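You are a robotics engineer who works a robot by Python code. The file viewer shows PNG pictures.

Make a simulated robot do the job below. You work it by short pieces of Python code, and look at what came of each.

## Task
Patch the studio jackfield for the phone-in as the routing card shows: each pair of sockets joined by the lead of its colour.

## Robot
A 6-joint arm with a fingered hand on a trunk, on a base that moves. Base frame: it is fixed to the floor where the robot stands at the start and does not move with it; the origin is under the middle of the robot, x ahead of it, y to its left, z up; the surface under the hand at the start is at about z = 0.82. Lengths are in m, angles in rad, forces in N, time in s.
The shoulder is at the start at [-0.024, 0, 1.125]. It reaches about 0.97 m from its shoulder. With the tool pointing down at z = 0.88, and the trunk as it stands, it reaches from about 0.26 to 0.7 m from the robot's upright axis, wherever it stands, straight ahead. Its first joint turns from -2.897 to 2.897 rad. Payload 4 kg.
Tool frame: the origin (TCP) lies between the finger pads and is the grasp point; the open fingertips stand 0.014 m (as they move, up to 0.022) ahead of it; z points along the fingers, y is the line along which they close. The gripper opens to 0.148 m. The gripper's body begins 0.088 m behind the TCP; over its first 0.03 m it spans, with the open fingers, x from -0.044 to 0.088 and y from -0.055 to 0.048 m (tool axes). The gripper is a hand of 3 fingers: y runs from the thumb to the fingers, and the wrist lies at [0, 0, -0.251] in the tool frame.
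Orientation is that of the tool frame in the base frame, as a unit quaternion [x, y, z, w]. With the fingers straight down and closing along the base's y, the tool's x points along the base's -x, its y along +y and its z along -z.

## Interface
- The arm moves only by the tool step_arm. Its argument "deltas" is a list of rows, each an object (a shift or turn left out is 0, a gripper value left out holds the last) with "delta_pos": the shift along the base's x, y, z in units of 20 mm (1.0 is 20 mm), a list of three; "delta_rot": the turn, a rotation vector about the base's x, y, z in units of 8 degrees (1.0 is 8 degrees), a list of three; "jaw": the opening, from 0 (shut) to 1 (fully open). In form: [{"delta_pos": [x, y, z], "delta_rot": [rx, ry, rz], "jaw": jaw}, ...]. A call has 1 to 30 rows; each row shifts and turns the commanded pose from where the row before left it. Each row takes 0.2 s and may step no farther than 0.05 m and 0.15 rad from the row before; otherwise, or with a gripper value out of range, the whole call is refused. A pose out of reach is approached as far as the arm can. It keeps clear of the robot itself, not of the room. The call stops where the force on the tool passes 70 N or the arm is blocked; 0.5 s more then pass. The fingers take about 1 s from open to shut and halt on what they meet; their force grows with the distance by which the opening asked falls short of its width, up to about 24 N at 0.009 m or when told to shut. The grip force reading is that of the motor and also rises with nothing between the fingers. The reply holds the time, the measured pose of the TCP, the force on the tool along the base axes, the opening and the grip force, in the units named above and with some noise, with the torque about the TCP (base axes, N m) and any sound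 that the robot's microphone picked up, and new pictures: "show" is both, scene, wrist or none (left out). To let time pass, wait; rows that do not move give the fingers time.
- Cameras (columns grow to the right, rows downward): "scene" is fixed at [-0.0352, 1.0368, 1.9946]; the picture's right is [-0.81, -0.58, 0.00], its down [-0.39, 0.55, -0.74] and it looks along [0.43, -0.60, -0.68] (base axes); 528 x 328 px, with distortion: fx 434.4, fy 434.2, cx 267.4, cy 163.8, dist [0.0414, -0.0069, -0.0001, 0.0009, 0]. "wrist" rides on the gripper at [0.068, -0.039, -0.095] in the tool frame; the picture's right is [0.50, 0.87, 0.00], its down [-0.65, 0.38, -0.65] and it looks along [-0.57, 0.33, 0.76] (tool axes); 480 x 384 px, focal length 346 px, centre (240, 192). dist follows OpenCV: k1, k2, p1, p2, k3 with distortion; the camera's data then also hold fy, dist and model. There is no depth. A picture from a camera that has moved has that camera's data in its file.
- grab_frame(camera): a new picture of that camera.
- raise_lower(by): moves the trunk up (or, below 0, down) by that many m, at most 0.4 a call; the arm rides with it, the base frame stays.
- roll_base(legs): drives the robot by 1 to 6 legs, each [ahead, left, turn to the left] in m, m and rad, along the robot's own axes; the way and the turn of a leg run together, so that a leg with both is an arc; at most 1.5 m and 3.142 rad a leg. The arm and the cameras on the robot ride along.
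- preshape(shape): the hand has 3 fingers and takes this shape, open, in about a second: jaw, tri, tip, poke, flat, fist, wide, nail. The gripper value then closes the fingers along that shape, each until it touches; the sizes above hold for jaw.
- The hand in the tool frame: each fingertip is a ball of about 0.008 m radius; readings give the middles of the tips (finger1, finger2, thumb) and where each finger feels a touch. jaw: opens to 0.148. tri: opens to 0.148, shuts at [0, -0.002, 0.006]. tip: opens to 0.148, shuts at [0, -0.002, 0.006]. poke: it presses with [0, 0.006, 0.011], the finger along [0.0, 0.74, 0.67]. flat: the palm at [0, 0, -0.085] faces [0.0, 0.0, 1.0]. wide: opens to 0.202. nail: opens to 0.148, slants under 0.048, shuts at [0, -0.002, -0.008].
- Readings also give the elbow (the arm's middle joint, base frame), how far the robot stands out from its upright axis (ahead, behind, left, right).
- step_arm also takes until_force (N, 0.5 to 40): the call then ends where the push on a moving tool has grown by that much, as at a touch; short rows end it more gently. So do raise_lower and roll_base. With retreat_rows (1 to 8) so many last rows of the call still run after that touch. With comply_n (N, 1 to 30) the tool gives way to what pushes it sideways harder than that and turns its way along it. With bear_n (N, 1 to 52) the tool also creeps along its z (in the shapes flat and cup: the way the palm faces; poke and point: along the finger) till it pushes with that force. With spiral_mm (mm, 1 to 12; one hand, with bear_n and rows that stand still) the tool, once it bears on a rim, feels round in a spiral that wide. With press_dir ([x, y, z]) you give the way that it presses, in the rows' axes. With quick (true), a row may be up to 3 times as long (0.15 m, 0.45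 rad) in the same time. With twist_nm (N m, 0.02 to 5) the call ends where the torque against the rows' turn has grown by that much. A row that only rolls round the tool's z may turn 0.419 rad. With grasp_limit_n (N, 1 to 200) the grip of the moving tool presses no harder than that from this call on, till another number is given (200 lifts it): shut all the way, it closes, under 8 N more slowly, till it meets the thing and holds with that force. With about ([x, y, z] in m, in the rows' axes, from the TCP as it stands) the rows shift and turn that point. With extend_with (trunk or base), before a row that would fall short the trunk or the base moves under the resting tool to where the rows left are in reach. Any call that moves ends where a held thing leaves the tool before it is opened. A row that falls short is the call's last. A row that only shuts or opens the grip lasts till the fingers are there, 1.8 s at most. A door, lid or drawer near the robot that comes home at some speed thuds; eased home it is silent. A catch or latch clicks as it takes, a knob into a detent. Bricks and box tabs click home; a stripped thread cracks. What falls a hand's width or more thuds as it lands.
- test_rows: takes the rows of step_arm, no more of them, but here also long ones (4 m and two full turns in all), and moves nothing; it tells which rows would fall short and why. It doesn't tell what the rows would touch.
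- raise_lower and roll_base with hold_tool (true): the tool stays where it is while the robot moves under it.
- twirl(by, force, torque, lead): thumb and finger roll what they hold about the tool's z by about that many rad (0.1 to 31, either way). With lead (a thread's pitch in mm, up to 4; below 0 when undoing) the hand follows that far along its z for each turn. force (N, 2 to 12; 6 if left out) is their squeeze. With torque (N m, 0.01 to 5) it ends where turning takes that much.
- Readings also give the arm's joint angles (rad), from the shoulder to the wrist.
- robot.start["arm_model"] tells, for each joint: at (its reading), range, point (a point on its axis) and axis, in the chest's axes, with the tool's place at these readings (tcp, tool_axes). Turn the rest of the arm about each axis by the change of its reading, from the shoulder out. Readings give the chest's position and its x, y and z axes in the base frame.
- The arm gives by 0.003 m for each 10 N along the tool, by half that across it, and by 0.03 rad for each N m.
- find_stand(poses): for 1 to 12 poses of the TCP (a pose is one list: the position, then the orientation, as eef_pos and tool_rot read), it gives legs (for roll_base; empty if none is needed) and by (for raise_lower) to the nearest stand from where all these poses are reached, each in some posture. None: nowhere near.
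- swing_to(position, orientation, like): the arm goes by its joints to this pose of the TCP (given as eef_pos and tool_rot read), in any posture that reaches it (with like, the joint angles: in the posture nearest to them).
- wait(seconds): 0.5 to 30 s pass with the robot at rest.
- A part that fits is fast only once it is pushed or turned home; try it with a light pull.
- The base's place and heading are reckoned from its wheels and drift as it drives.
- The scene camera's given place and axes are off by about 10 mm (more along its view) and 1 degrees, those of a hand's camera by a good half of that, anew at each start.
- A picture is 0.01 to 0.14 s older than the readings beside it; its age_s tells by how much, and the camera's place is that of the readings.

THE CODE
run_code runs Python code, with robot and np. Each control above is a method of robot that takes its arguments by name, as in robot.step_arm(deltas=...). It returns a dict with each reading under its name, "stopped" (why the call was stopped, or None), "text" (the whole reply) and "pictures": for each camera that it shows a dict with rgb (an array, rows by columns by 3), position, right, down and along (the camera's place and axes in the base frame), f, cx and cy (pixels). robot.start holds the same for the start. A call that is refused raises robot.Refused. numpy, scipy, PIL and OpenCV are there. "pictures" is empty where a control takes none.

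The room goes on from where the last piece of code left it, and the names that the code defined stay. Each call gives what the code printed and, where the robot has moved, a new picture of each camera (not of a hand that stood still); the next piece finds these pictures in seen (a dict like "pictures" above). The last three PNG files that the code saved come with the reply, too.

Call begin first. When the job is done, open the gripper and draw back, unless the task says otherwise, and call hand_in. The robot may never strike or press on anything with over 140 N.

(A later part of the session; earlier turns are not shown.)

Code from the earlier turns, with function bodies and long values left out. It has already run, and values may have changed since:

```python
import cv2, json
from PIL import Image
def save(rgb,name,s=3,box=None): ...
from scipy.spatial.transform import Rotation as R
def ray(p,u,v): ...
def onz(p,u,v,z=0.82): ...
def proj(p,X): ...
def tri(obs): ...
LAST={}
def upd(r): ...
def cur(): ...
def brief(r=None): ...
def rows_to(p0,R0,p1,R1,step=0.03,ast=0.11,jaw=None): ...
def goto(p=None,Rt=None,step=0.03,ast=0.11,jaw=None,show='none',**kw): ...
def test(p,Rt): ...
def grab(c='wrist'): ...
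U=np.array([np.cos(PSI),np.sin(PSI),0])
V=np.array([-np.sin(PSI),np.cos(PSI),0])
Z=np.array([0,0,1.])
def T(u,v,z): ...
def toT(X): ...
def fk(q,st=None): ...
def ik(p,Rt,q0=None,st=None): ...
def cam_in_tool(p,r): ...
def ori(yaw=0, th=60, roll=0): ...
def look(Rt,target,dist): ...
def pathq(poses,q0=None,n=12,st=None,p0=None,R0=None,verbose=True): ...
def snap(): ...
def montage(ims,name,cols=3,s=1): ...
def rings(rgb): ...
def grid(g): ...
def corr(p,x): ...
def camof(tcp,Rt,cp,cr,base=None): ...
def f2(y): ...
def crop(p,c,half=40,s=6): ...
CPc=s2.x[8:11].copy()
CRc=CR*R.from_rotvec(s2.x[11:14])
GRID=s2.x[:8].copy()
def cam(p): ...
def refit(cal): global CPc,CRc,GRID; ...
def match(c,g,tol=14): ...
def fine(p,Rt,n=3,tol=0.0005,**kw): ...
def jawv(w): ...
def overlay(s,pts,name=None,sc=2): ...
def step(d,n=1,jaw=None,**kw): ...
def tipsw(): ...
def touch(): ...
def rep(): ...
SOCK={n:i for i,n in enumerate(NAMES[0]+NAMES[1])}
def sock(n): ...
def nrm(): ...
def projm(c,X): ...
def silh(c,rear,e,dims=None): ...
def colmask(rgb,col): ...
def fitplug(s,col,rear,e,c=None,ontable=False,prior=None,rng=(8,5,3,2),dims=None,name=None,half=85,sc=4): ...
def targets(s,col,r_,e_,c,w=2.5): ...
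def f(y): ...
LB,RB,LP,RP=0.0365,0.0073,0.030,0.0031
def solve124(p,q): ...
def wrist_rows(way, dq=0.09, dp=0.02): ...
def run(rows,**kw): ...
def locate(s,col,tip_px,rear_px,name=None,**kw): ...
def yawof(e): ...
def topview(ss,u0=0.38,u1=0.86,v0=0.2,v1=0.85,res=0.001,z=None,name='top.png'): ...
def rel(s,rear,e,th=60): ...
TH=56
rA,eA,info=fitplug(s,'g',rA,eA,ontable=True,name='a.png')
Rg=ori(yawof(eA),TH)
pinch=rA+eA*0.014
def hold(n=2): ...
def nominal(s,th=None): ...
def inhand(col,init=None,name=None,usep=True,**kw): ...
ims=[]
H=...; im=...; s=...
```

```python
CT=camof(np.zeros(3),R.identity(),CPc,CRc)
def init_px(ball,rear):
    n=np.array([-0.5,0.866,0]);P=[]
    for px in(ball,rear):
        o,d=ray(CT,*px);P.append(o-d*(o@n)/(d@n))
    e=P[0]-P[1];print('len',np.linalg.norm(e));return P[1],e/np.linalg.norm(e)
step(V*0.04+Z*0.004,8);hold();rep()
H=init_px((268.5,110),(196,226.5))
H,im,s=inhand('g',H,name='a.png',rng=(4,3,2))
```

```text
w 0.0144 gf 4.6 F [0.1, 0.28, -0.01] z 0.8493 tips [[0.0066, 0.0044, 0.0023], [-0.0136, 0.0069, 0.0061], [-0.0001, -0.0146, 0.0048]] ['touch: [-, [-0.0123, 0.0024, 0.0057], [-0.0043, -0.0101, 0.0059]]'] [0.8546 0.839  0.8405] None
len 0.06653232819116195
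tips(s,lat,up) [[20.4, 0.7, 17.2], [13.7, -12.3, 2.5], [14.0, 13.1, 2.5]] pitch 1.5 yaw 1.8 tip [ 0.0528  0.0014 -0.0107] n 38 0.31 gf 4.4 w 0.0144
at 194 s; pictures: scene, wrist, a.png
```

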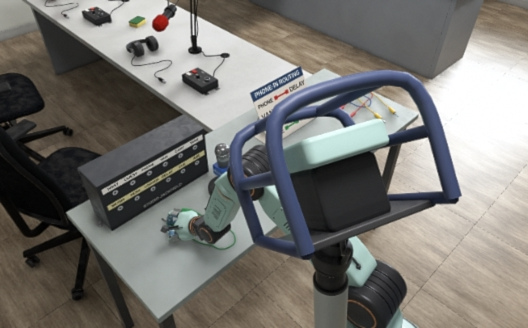

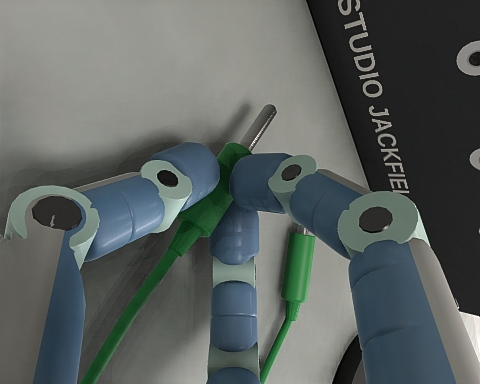

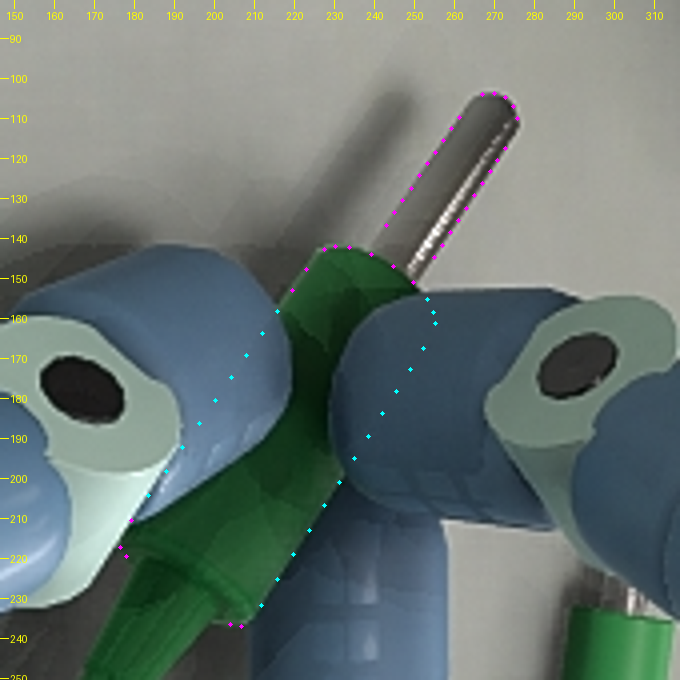

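```python
ims=[]
for i in range(3):
    step(Z*0.02+U*0.012,8);hold();print(touch())
    H,im,s=inhand('g',H,rng=(5,3,2));ims.append(im)
    if LAST['grip_force']<1:break
montage(ims,'a.png',3,0.7)
```

```text
['touch: [-, [-0.0107, 0.0024, 0.007], [-0.0039, -0.011, 0.0067]]']
tips(s,lat,up) [[21.2, 0.3, 17.1], [13.6, -12.4, 2.4], [14.3, 13.7, 2.4]] pitch 2.3 yaw 1.1 tip [ 0.0531  0.001  -0.0105] n 39 0.49 gf 4.2 w 0.0144
['touch: [-, [-0.0103, 0.0018, 0.0055], [-0.0032, -0.0112, 0.0055]]']
tips(s,lat,up) [[21.6, 0.3, 16.6], [13.6, -13.0, 2.7], [14.3, 14.3, 2.7]] pitch 3.5 yaw 1.0 tip [ 0.0531  0.0002 -0.009 ] n 38 0.82 gf 4.7 w 0.0149
['touch: [-, [-0.0105, 0.0018, 0.0062], [-0.0037, -0.0095, 0.0056]]']
tips(s,lat,up) [[21.6, 0.6, 16.9], [13.4, -12.7, 3.1], [14.2, 14.6, 3.1]] pitch 4.2 yaw 1.2 tip [ 0.0533  0.0001 -0.0088] n 38 0.81 gf 5.0 w 0.015
at 202 s; pictures: scene, wrist, a.png
```

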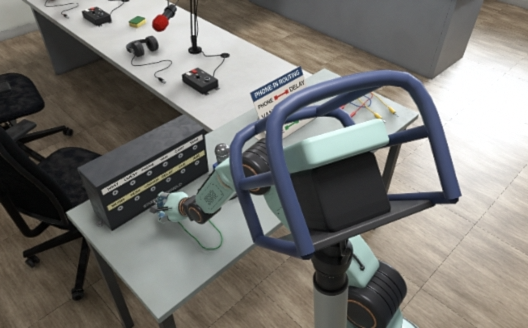

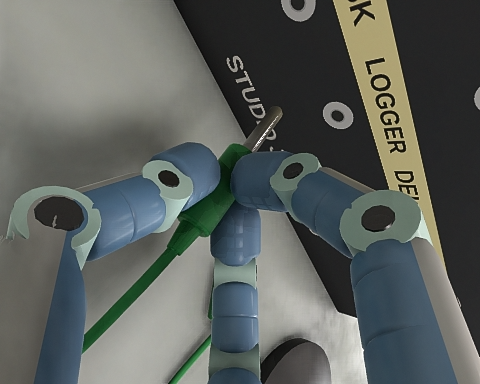

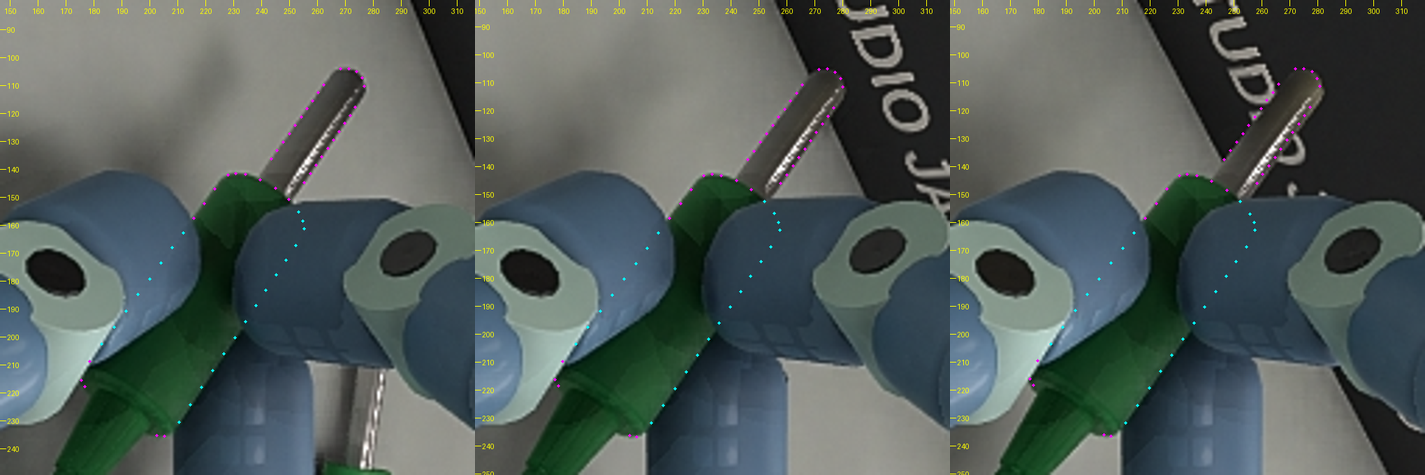

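```python
def pose_for(H,tip,n=None,roll=0):
    n=nrm() if n is None else n
    e=H[1];t=np.array([.866,.5,0]);up=t-(t@e)*e;up/=np.linalg.norm(up)
    A=np.c_[e,np.cross(up,e),up];zz=Z-(Z@n)*n;zz/=np.linalg.norm(zz);B=np.c_[n,np.cross(zz,n),zz]
    Rt=R.from_rotvec(n*np.radians(roll))*R.from_matrix(B@A.T)
    return tip-Rt.apply(H[0]+e*(LB+LP)),Rt
def tipw(H,s=None):
    p,Rt=(s['tcp'],s['Rt']) if s else cur();return p+Rt.apply(H[0]+H[1]*(LB+LP)),Rt.apply(H[1])
tg=sock('LOGGER')
goto(*pose_for(H,tg-nrm()*0.025),step=0.006,ast=0.03)
fine(*pose_for(H,tg-nrm()*0.012),step=0.005,ast=0.03)
H,im,s=inhand('g',H,rng=(5,3,2))
t,e=tipw(H,s);print('tip-sock',toT(t-tg),toT(e));print(match(s,GRID))
montage([im,cv2.resize(overlay(s,[tg,t,t+e*0.012],sc=4)[200:880,700:1380],(680,680))],'a.png',2)
```

```text
tips(s,lat,up) [[21.2, 1.5, 16.5], [13.1, -12.3, 3.1], [14.0, 13.9, 3.1]] pitch 4.1 yaw 0.8 tip [ 0.0536 -0.0005 -0.0084] n 33 0.7 gf 4.0 w 0.0146
tip-sock [-0.0111 -0.0018  0.0008] [ 0.9999 -0.0164 -0.0009]
[(8, array([287.9427,  86.7634]), array([ 1.0336, -1.9976]))]
at 207 s; pictures: scene, wrist, a.png
```

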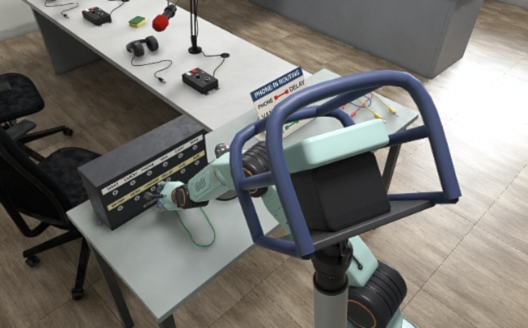

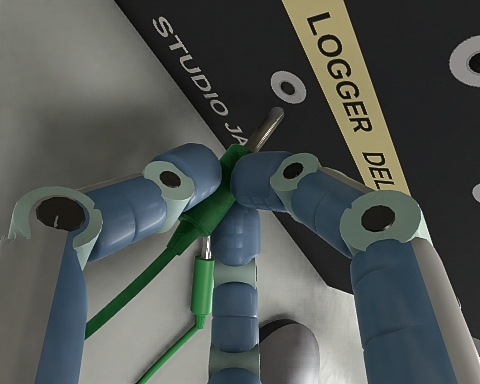

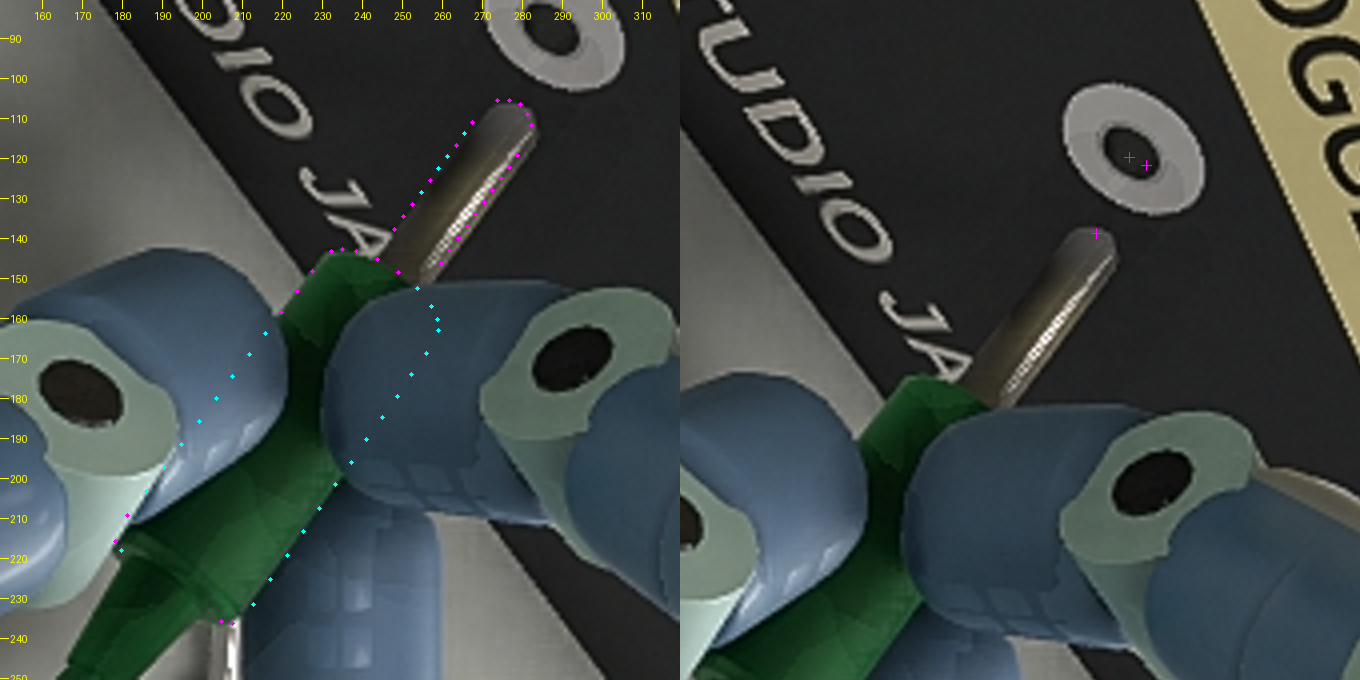

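```python
def seen_sock(s,n):
    m=[a for a in match(s,GRID,10) if a[0]==SOCK[n]]
    if not m:return None
    o,d=ray(cam(s),*m[0][1]);X=sock(n);return o+d*((X-o)@nrm())/(d@nrm())
tg2=seen_sock(s,'LOGGER');print(toT(tg2-tg))
def aim(H,tg,gap,n=4):
    for i in range(n):
        t,e=tipw(H);d=tg-nrm()*gap-t
        if np.linalg.norm(d)<0.0004:break
        step(d,max(1,int(np.linalg.norm(d)/0.003)));
    t,e=tipw(H);print('aim err',toT(t-tg),toT(e))
aim(H,tg2,0.004)
H2,im,s=inhand('g',H,rng=(3,2))
t,e=tipw(H2,s);print('tip-sock',toT(t-tg2),toT(e));print(match(s,GRID))
def zoom(s,pts,c,half=40,sc=8):
    im=crop(s,c,half,sc);x0,y0=int(c[0]-half),int(c[1]-half)
    for X in pts:
        u,v=proj(cam(s),X);cv2.drawMarker(im,(int((u-x0+.5)*sc),int((v-y0+.5)*sc)),(255,0,255),cv2.MARKER_CROSS,10,1)
    return im
montage([im,zoom(s,[tg2,t,t+e*0.004],proj(cam(s),t),42,8)],'a.png',2)
```

```text
[0.     0.001  0.0011]
aim err [-0.004   0.0006 -0.0012] [ 0.9999 -0.013  -0.0023]
tips(s,lat,up) [[21.8, 1.3, 16.5], [13.5, -12.5, 3.2], [14.4, 13.7, 3.2]] pitch 5.0 yaw 0.6 tip [ 0.0532 -0.0004 -0.0077] n 31 0.77 gf 4.6 w 0.0146
tip-sock [-0.0043  0.0006 -0.0005] [ 0.9998 -0.0156  0.014 ]
[]
at 209 s; pictures: scene, wrist, a.png
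```

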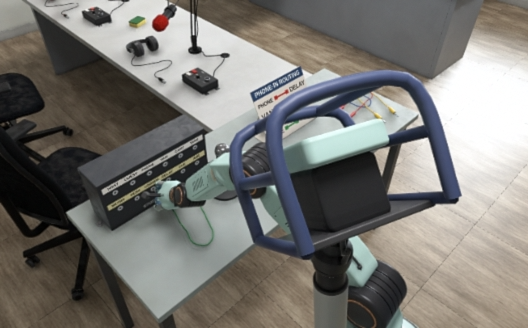

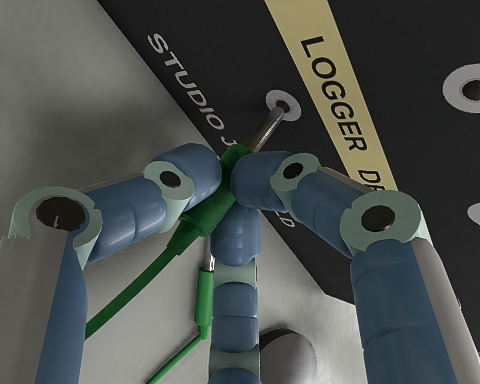

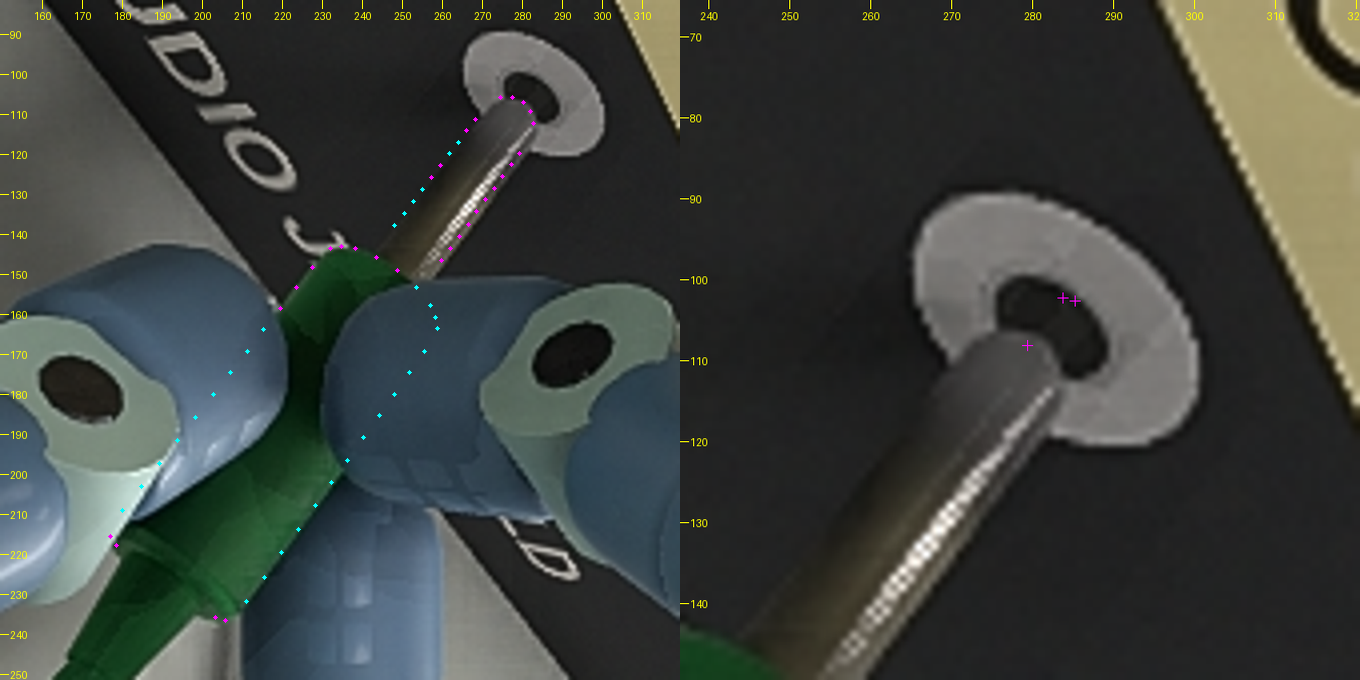

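```python
ims=[]
for i in range(2):
    step(nrm()*0.007,7,until_force=2.0);st=LAST['stopped'];hold();rep();print(st)
    s=snap();t,e=tipw(H2,s);print(toT(t-tg2));ims.append(crop(s,(245,160),85,4))
    if st:break
montage(ims,'a.png',2)
```

```text
w 0.0146 gf 7.1 F [-0.64, -0.07, -0.08] z 0.9115 tips [[0.0052, 0.0032, 0.0022], [-0.012, 0.0087, 0.0057], [0.0, -0.0141, 0.0058]] ['touch: [[0.0016, 0.001, 0.0105], [-0.0105, 0.0027, 0.0058], [-0.0034, -0.0088, 0.0057]]'] [0.9149 0.9034 0.9022] None
stopped in row 6: the force on the tool changed by as much as was asked; the commanded pose now lies on the row's line, as far along as the tool got
[-0.0001  0.0005 -0.0014]
at 212 s; pictures: scene, wrist, a.png
```

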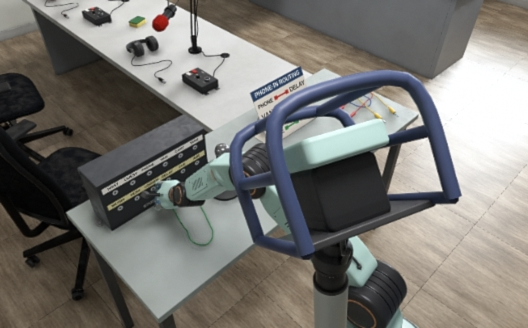

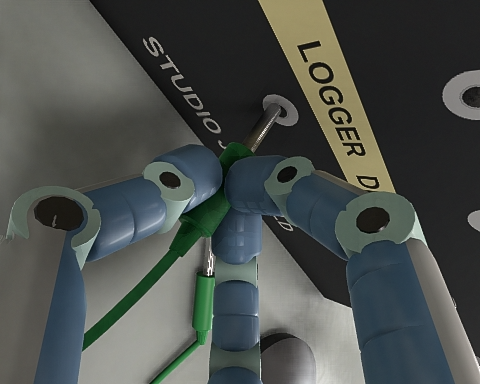

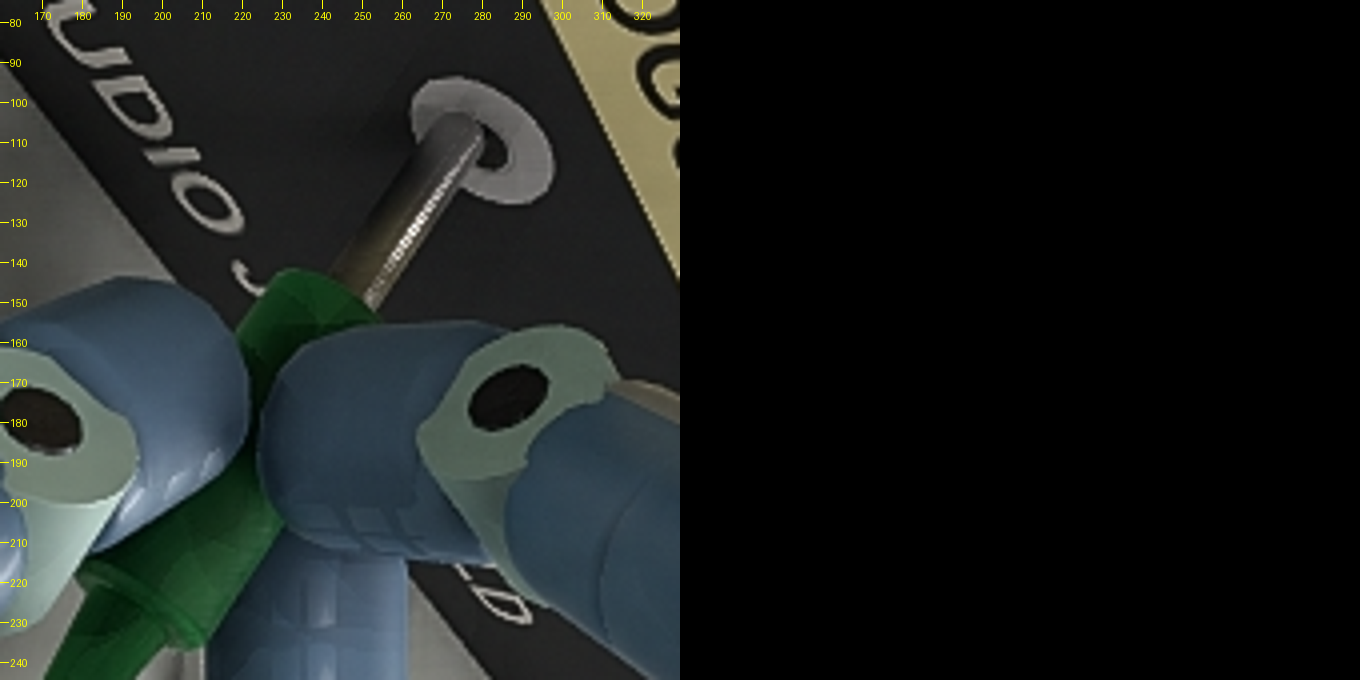

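```python
def onpanel(s,px,gap=0):
    o,d=ray(cam(s),*px);X=sock('LOGGER')-nrm()*gap;return o+d*((X-o)@nrm())/(d@nrm())
ring=onpanel(s,(280,109.8))
for gap in(0.002,0.003,0.004):print(gap,toT(onpanel(s,(273.5,109.5),gap)-ring))
H3,im,s=inhand('g',init_px((273.5,109.5),(195,226)),rng=(3,2),name='a.png')
print(toT(tipw(H3,s)[0]-ring),toT(ring-tg))
```

```text
0.002 [-0.002   0.002  -0.0014]
0.003 [-0.003   0.0028 -0.0003]
0.004 [-0.004   0.0036  0.0008]
len 0.06612284081571958
tips(s,lat,up) [[19.5, 0.2, 15.3], [14.3, -12.7, 3.1], [15.0, 13.1, 3.1]] pitch 3.2 yaw 2.7 tip [ 0.053   0.0018 -0.0089] n 37 0.6 gf 5.9 w 0.0142
[-0.0004  0.0032 -0.0009] [ 0.      0.0005 -0.0005]
at 212 s; pictures: scene, wrist, a.png
```

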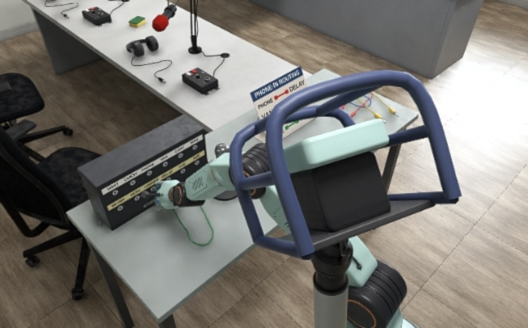

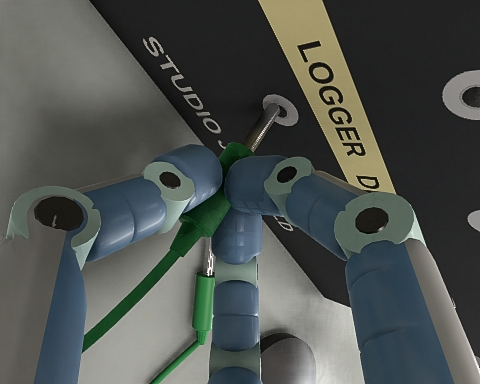

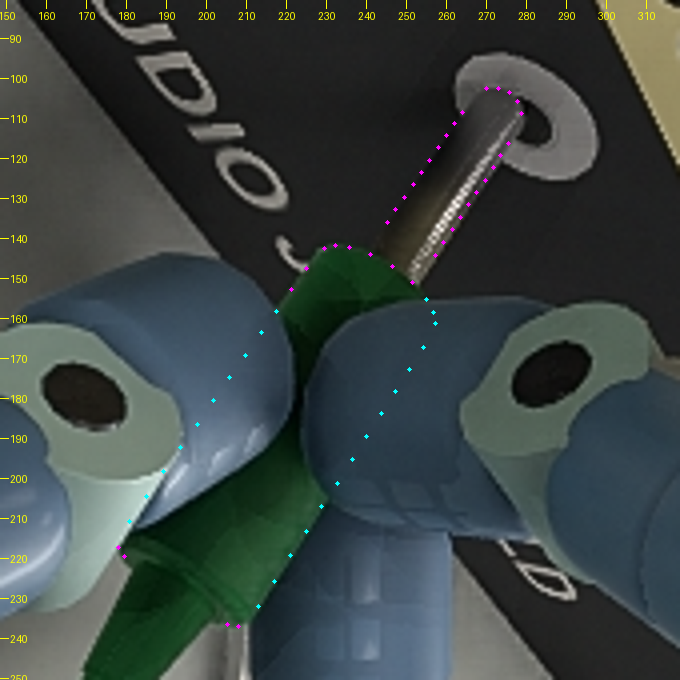

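```python
step(-nrm()*0.002,2);step(-V*0.003+Z*0.0007,2);hold()
H3,im,s=inhand('g',H3,rng=(4,3,2));ims=[im];print(toT(tipw(H3,s)[0]-ring))
step(nrm()*0.008,8,until_force=2.0);st=LAST['stopped'];hold();rep();print(st)
s=snap();t,e=tipw(H3,s);print(toT(t-ring));ims.append(crop(s,(245,160),85,4))
montage(ims,'a.png',2)
```

```text
tips(s,lat,up) [[22.7, 2.3, 18.1], [12.4, -11.9, 2.6], [14.1, 14.3, 2.6]] pitch 5.5 yaw 2.5 tip [ 0.0539  0.0013 -0.0078] n 34 0.73 gf 2.5 w 0.0129
[-0.0016  0.0001  0.0014]
w 0.0129 gf 3.1 F [0.1, 0.2, -0.36] z 0.9116 tips [[0.0085, 0.0049, 0.0037], [-0.0142, 0.0077, 0.0062], [-0.0006, -0.0147, 0.0064]] ['touch: [-, [-0.0107, 0.0019, 0.0072], [-0.0037, -0.01, 0.0073]]'] [0.917  0.9013 0.9013] None
None
[ 0.0061 -0.0008  0.0004]
at 217 s; pictures: scene, wrist, a.png
```

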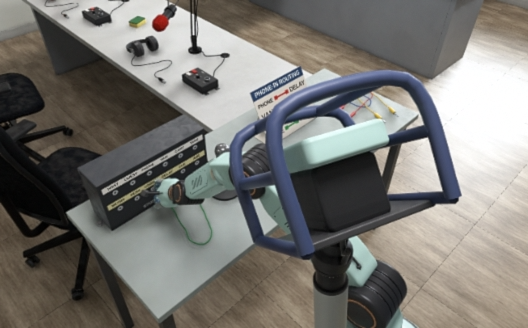

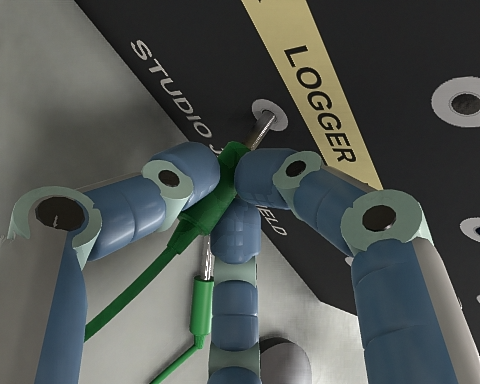

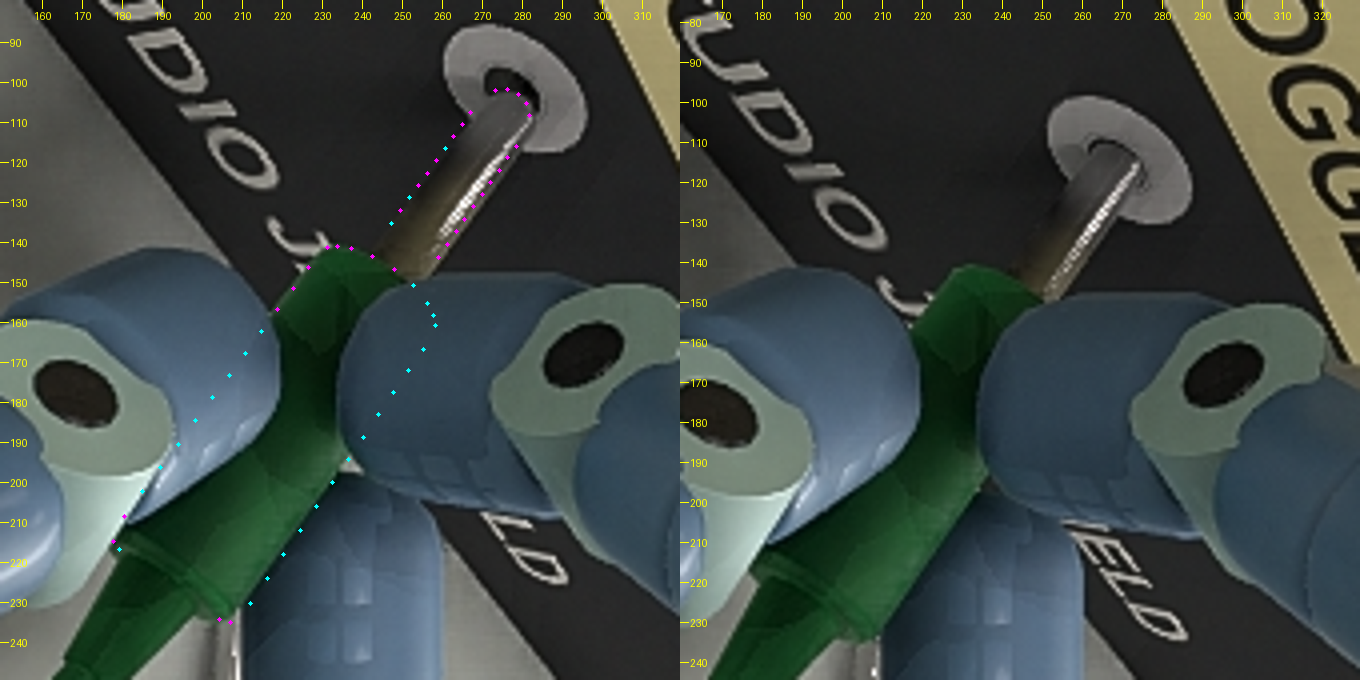

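```python
ims=[]
for i in range(4):
    step(nrm()*0.006,6,until_force=3.0);st=LAST['stopped'];tx=[l for l in LAST['text'].split('\n') if 'heard' in l];hold();rep();print(st,tx)
    s=snap();t,e=tipw(H3,s);print(toT(t-ring));ims.append(crop(s,(235,165),85,4))
    if st:break
montage(ims,'a.png',4,0.7)
```

```text
w 0.0124 gf 7.4 F [-2.2, 0.52, -0.33] z 0.9131 tips [[0.0044, 0.0021, 0.0023], [-0.012, 0.0071, 0.0051], [-0.0002, -0.0139, 0.0061]] ['touch: [[0.0009, -0.0004, 0.0102], [-0.0102, 0.0015, 0.0064], [-0.0034, -0.0096, 0.0048]]'] [0.9155 0.9047 0.9036] None
None []
[ 0.0119 -0.0009  0.0019]
w 0.0126 gf 4.5 F [-2.51, 0.71, 0.14] z 0.9129 tips [[0.0047, 0.003, 0.0029], [-0.0129, 0.007, 0.0063], [0.0003, -0.014, 0.0063]] ['touch: [-, [-0.0117, 0.0018, 0.0069], [-0.004, -0.0098, 0.0073]]'] [0.9155 0.9031 0.9036] None
None []
[ 0.0173 -0.0019  0.0017]
w 0.0126 gf 5.1 F [-2.02, 0.47, -0.42] z 0.9133 tips [[0.0048, 0.0027, 0.002], [-0.0113, 0.0073, 0.0063], [0.0003, -0.014, 0.0063]] ['touch: [-, [-0.01, 0.0015, 0.0059], [-0.0042, -0.0101, 0.006]]'] [0.9164 0.9047 0.904 ] None
stopped in row 5: the force on the tool changed by as much as was asked; the commanded pose now lies on the row's line, as far along as the tool got []
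[ 0.0202 -0.0003  0.0021]
at 226 s; pictures: scene, wrist, a.png
```

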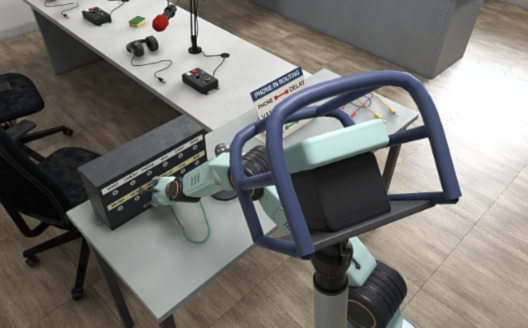

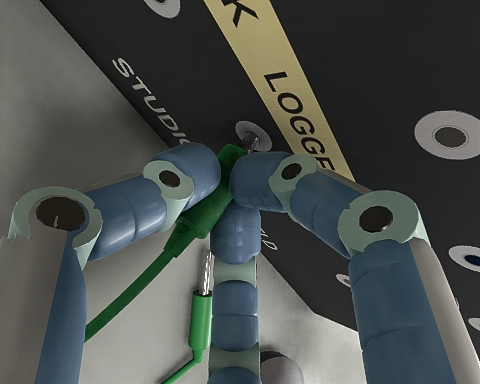

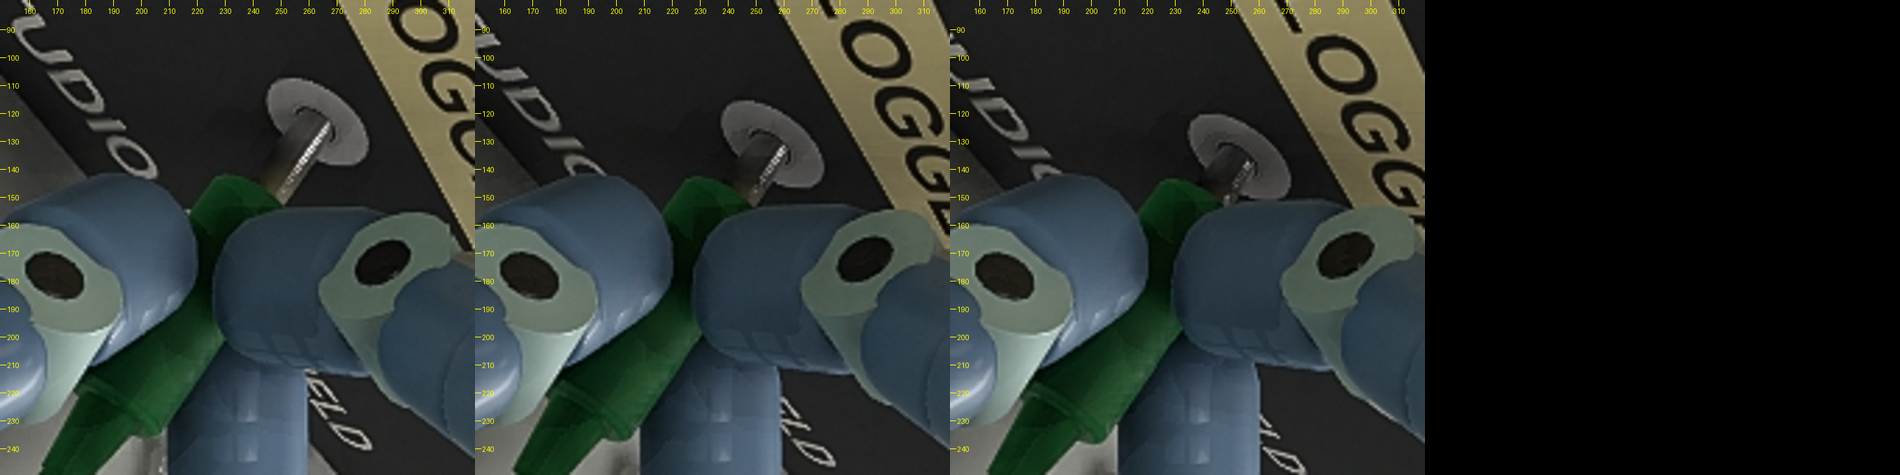

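```python
step(Z*0,1,jaw=jawv(0.028));hold();rep()
s=snap();ims=[crop(s,(235,165),85,4)]
r0=s['tcp']+s['Rt'].apply(H3[0]);r_,e_,info=fitplug(s,'g',r0,nrm(),rng=(5,3,2));print(toT(r_-ring),toT(e_),info['n'],info['rms'])
p,Rt=cur();ctr=p+Rt.apply([0,0,0.006]);want=ring-nrm()*(0.010+LB-0.016)+Z*0.0012;print(toT(want-ctr))
step(want-ctr,4);hold()
step(Z*0,1,jaw=0.0);hold(3);rep()
s=snap();ims.append(crop(s,(235,165),85,4));montage(ims,'a.png',2)
```

```text
w 0.0296 gf 0.1 F [0.01, -0.16, 0.05] z 0.9127 tips [[0.0186, 0.0108, 0.0062], [-0.0184, 0.0105, 0.006], [-0.0005, -0.0207, 0.0062]] [] [0.9258 0.9008 0.9002] None
[-0.0442 -0.0123 -0.0197] [0.8723 0.2501 0.4201] 41 0.79
[-0.002  -0.0003 -0.0083]
w 0.0136 gf 23.8 F [0.44, -0.33, 2.59] z 0.9066 tips [[0.0127, 0.0071, 0.0048], [-0.0112, 0.0067, 0.005], [-0.0002, -0.0134, 0.005]] ['touch: [[0.0105, 0.006, 0.0135], [-0.0083, 0.0044, 0.0047], [-0.0007, -0.0089, 0.0045]]'] [0.9152 0.8987 0.898 ] None
at 233 s; pictures: scene, wrist, a.png
```

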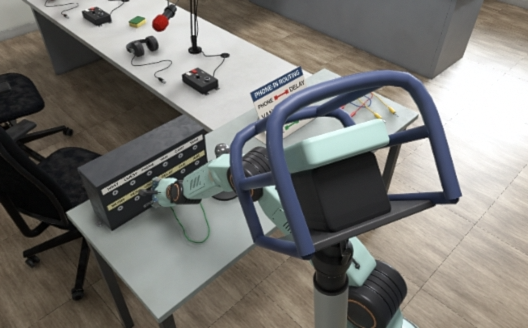

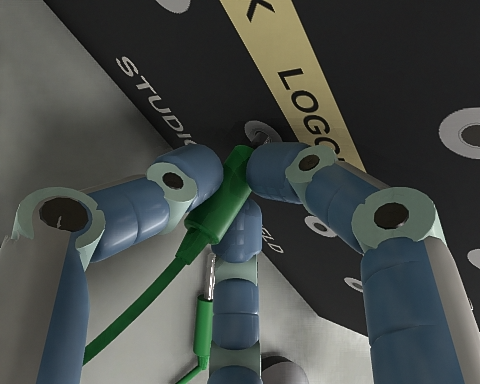

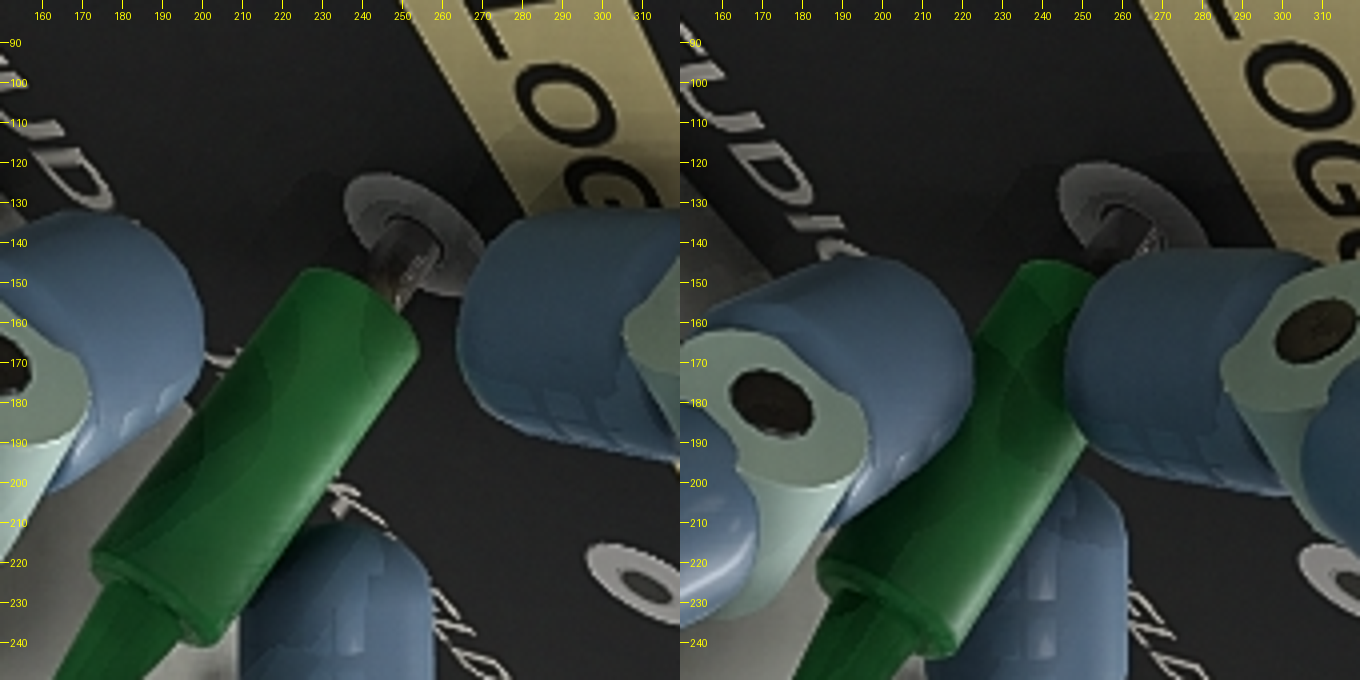

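```python
def heard():return [l for l in LAST['text'].split('\n') if 'heard' in l]
def mf():return toT(np.array(LAST.get('mean force',LAST['force'])))
step(Z*0.001,1);p0=cur()[0]
for i in range(9):
    r=upd(robot.step_arm(deltas=[{'delta_pos':list(nrm()*0.001/0.02)}]*2+[{}]*3));F=mf()
    print(toT(cur()[0]-p0),F,LAST['grip_force'],heard(),r['stopped'])
    if F[0]<-14 or r['stopped']:break
s=snap();Image.fromarray(crop(s,(235,165),85,4)).save('a.png');rep()
```

```text
[ 0.0002  0.0006 -0.0002] [-2.8168 -0.556   1.96  ] 24.3 [] None
[0.0015 0.0002 0.0011] [-8.6647 -1.2984  2.91  ] 23.7 [] None
[0.0019 0.     0.0013] [-12.1194  -0.0553   3.12  ] 24.2 [] None
[0.003  0.     0.0007] [-13.8385  -1.2274   1.87  ] 23.8 [] None
[0.0047 0.0006 0.002 ] [-16.9735  -1.2792   3.    ] 24.3 [] None
w 0.0148 gf 23.6 F [-16.87, 1.09, 2.99] z 0.9087 tips [[0.0101, 0.0057, 0.0043], [-0.0136, 0.0043, 0.0046], [0.0004, -0.013, 0.0055]] ['touch: [[0.0091, 0.0041, 0.0117], [-0.0108, 0.0021, 0.0042], [-0.0018, -0.0094, 0.0046]]'] [0.9152 0.8984 0.9003] None
at 239 s; pictures: scene, wrist, a.png
```

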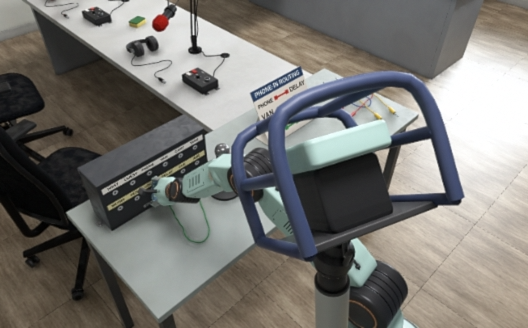

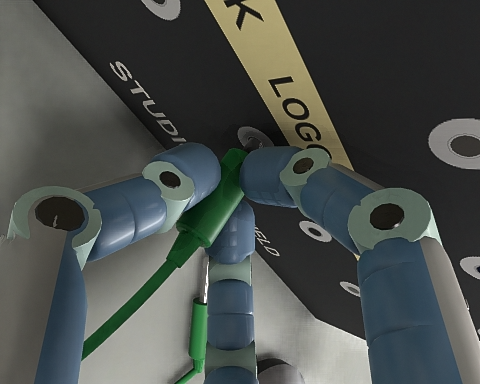

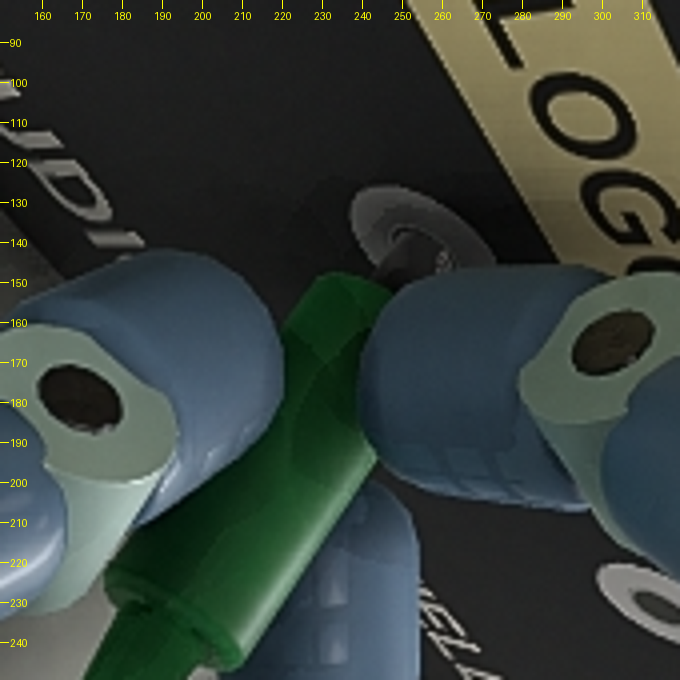

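```python
print(LAST['text'])
step(-nrm()*0.007,7);hold();print(mf(),toT(cur()[0]-p0))
step(Z*0,1,jaw=jawv(0.05));hold()
sA=snap()
step(-nrm()*0.02+Z*0.012,4);hold();sB=snap()
montage([crop(sA,(235,165),85,5),crop(sB,(235,130),85,5)],'a.png',2)
```

```text
clock: 238.9
eef_pos: [0.8525, 0.4, 0.9087]
tool_rot: [0.886, 0.149, 0.409, 0.159]
force: [-16.8, 1.8, 3.8]
mean force: [-16.87, 1.09, 2.99]
wrist_torque: [-0.03, -0.17, 0.05]
width: 0.0148
grip_force: 23.6
shape: tri
fingertips: [[0.0101, 0.0057, 0.0043], [-0.0136, 0.0043, 0.0046], [0.0004, -0.013, 0.0055]]
touch: [[0.0091, 0.0041, 0.0117], [-0.0108, 0.0021, 0.0042], [-0.0018, -0.0094, 0.0046]]
joint angles: [-0.112, 0.89, 0.0, 1.368, 0.675, -0.192, 0.442]
elbow: [0.3953, 0.4542, 1.2896]
joints allow a turn about the tool's z of: [2.618, -3.491]
trunk travel left (down, up): [-0.275, 0.042]
robot x, y, heading: [0.0798, 0.4734, -0.176]
stands out: [0.794, 0.279, 0.356, 0.26]
chest position: [0.0272, 0.4827, 1.1292]
chest axes: [[0.9764, -0.1722, -0.1303], [0.1737, 0.9848, 0.0002], [0.1283, -0.0228, 0.9915]]
[-3.1232 -1.9868  2.89  ] [ 0.0022 -0.001   0.0018]
at 246 s; pictures: scene, wrist, a.png
```

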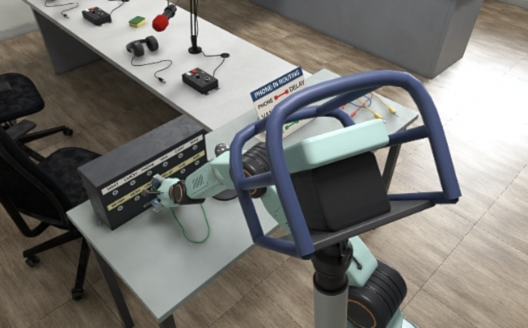

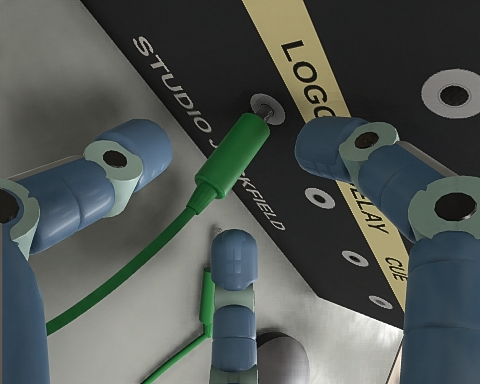

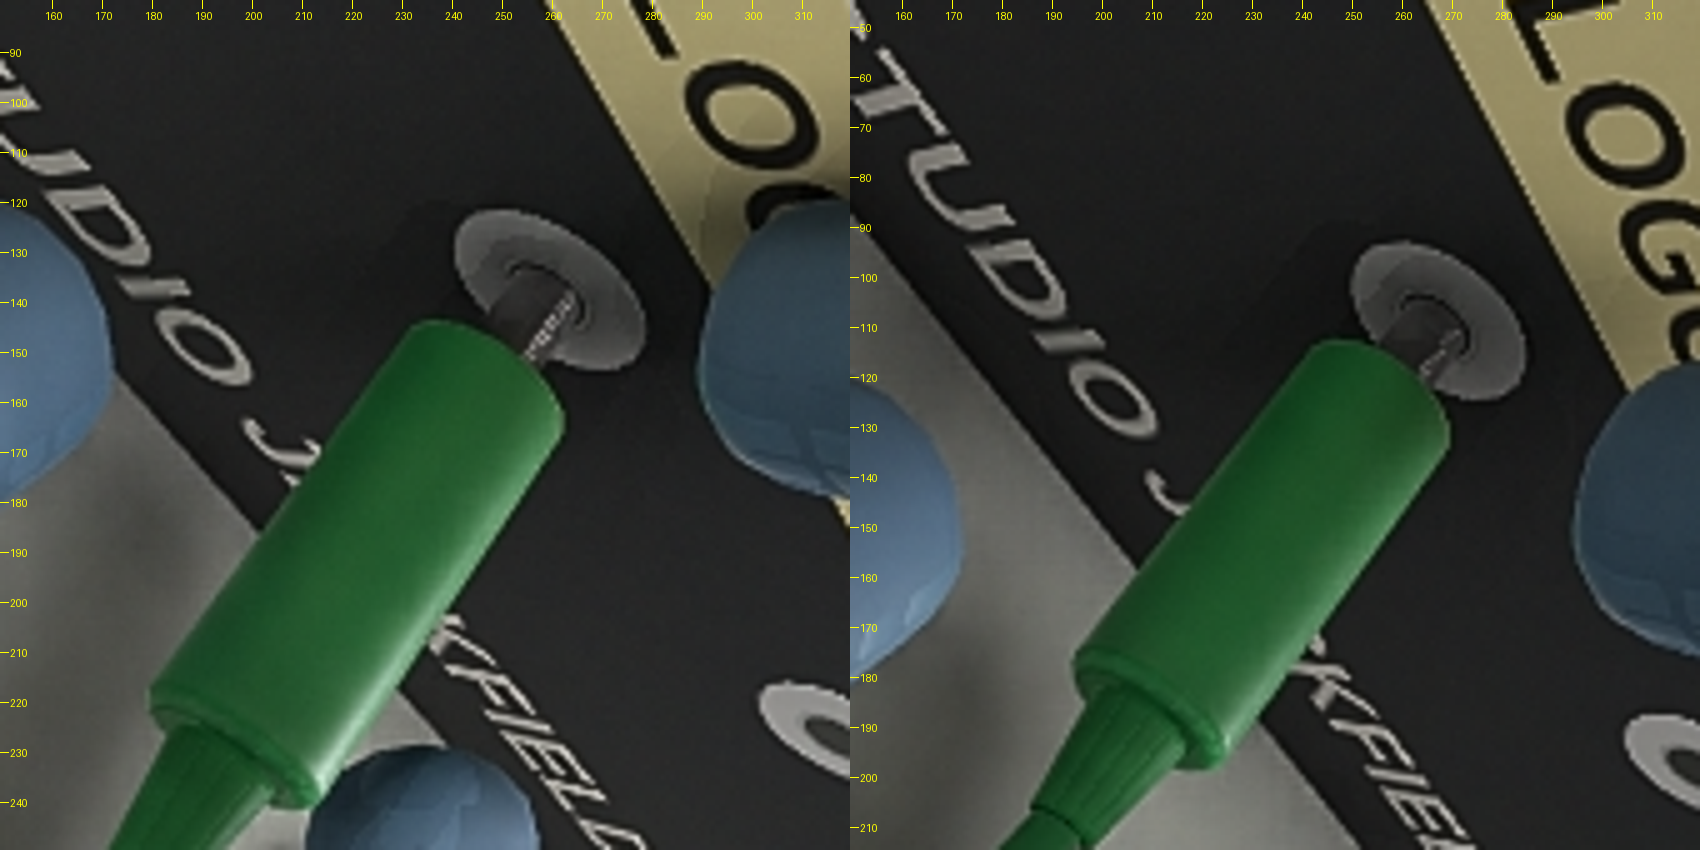

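```python
import inspect
_silh=silh
def silh(c,rear,e,dims=None):
    uv,n,K=_silh(c,rear,e,dims)
    if NOPIN[0]:m=K==0;return uv[m],n[m],K[m]
    return uv,n,K
NOPIN=[False]
def seated(s,col,name,gap0=0.005,ringpx=None,**kw):
    X=sock(name)
    if ringpx is not None:
        o,d=ray(cam(s),*ringpx);X=o+d*((X-o)@nrm())/(d@nrm())
    def prior(r,e):
        d=X-r;d=d-(d@e)*e;return d/0.0004
    NOPIN[0]=True
    try:r_,e_,info=fitplug(s,col,X-nrm()*(gap0+LB),nrm(),prior=prior,rng=(8,5,3,2),**kw)
    finally:NOPIN[0]=False
    gap=(X-r_)@e_-LB
    print(name,'gap %.1f mm yaw %.1f pitch %.1f'%(gap*1000,yawof(e_)-np.degrees(GRID[3]),np.degrees(np.arcsin(e_[2]))),info['n'],info['rms'],'ring',toT(X-sock(name)))
    return r_,e_,info['im']
a=seated(sA,'g','LOGGER',0.01,(259.3,137.5));b=seated(sB,'g','LOGGER',0.01,(267.3,108.7))
montage([a[2],b[2]],'a.png',2)
```

```text
LOGGER gap 7.2 mm yaw 12.4 pitch 18.3 33 0.71 ring [ 0.      0.0002 -0.0007]
LOGGER gap 10.6 mm yaw 1.4 pitch 3.9 37 0.79 ring [-0.     -0.0018 -0.0006]
at 246 s; pictures: a.png
```

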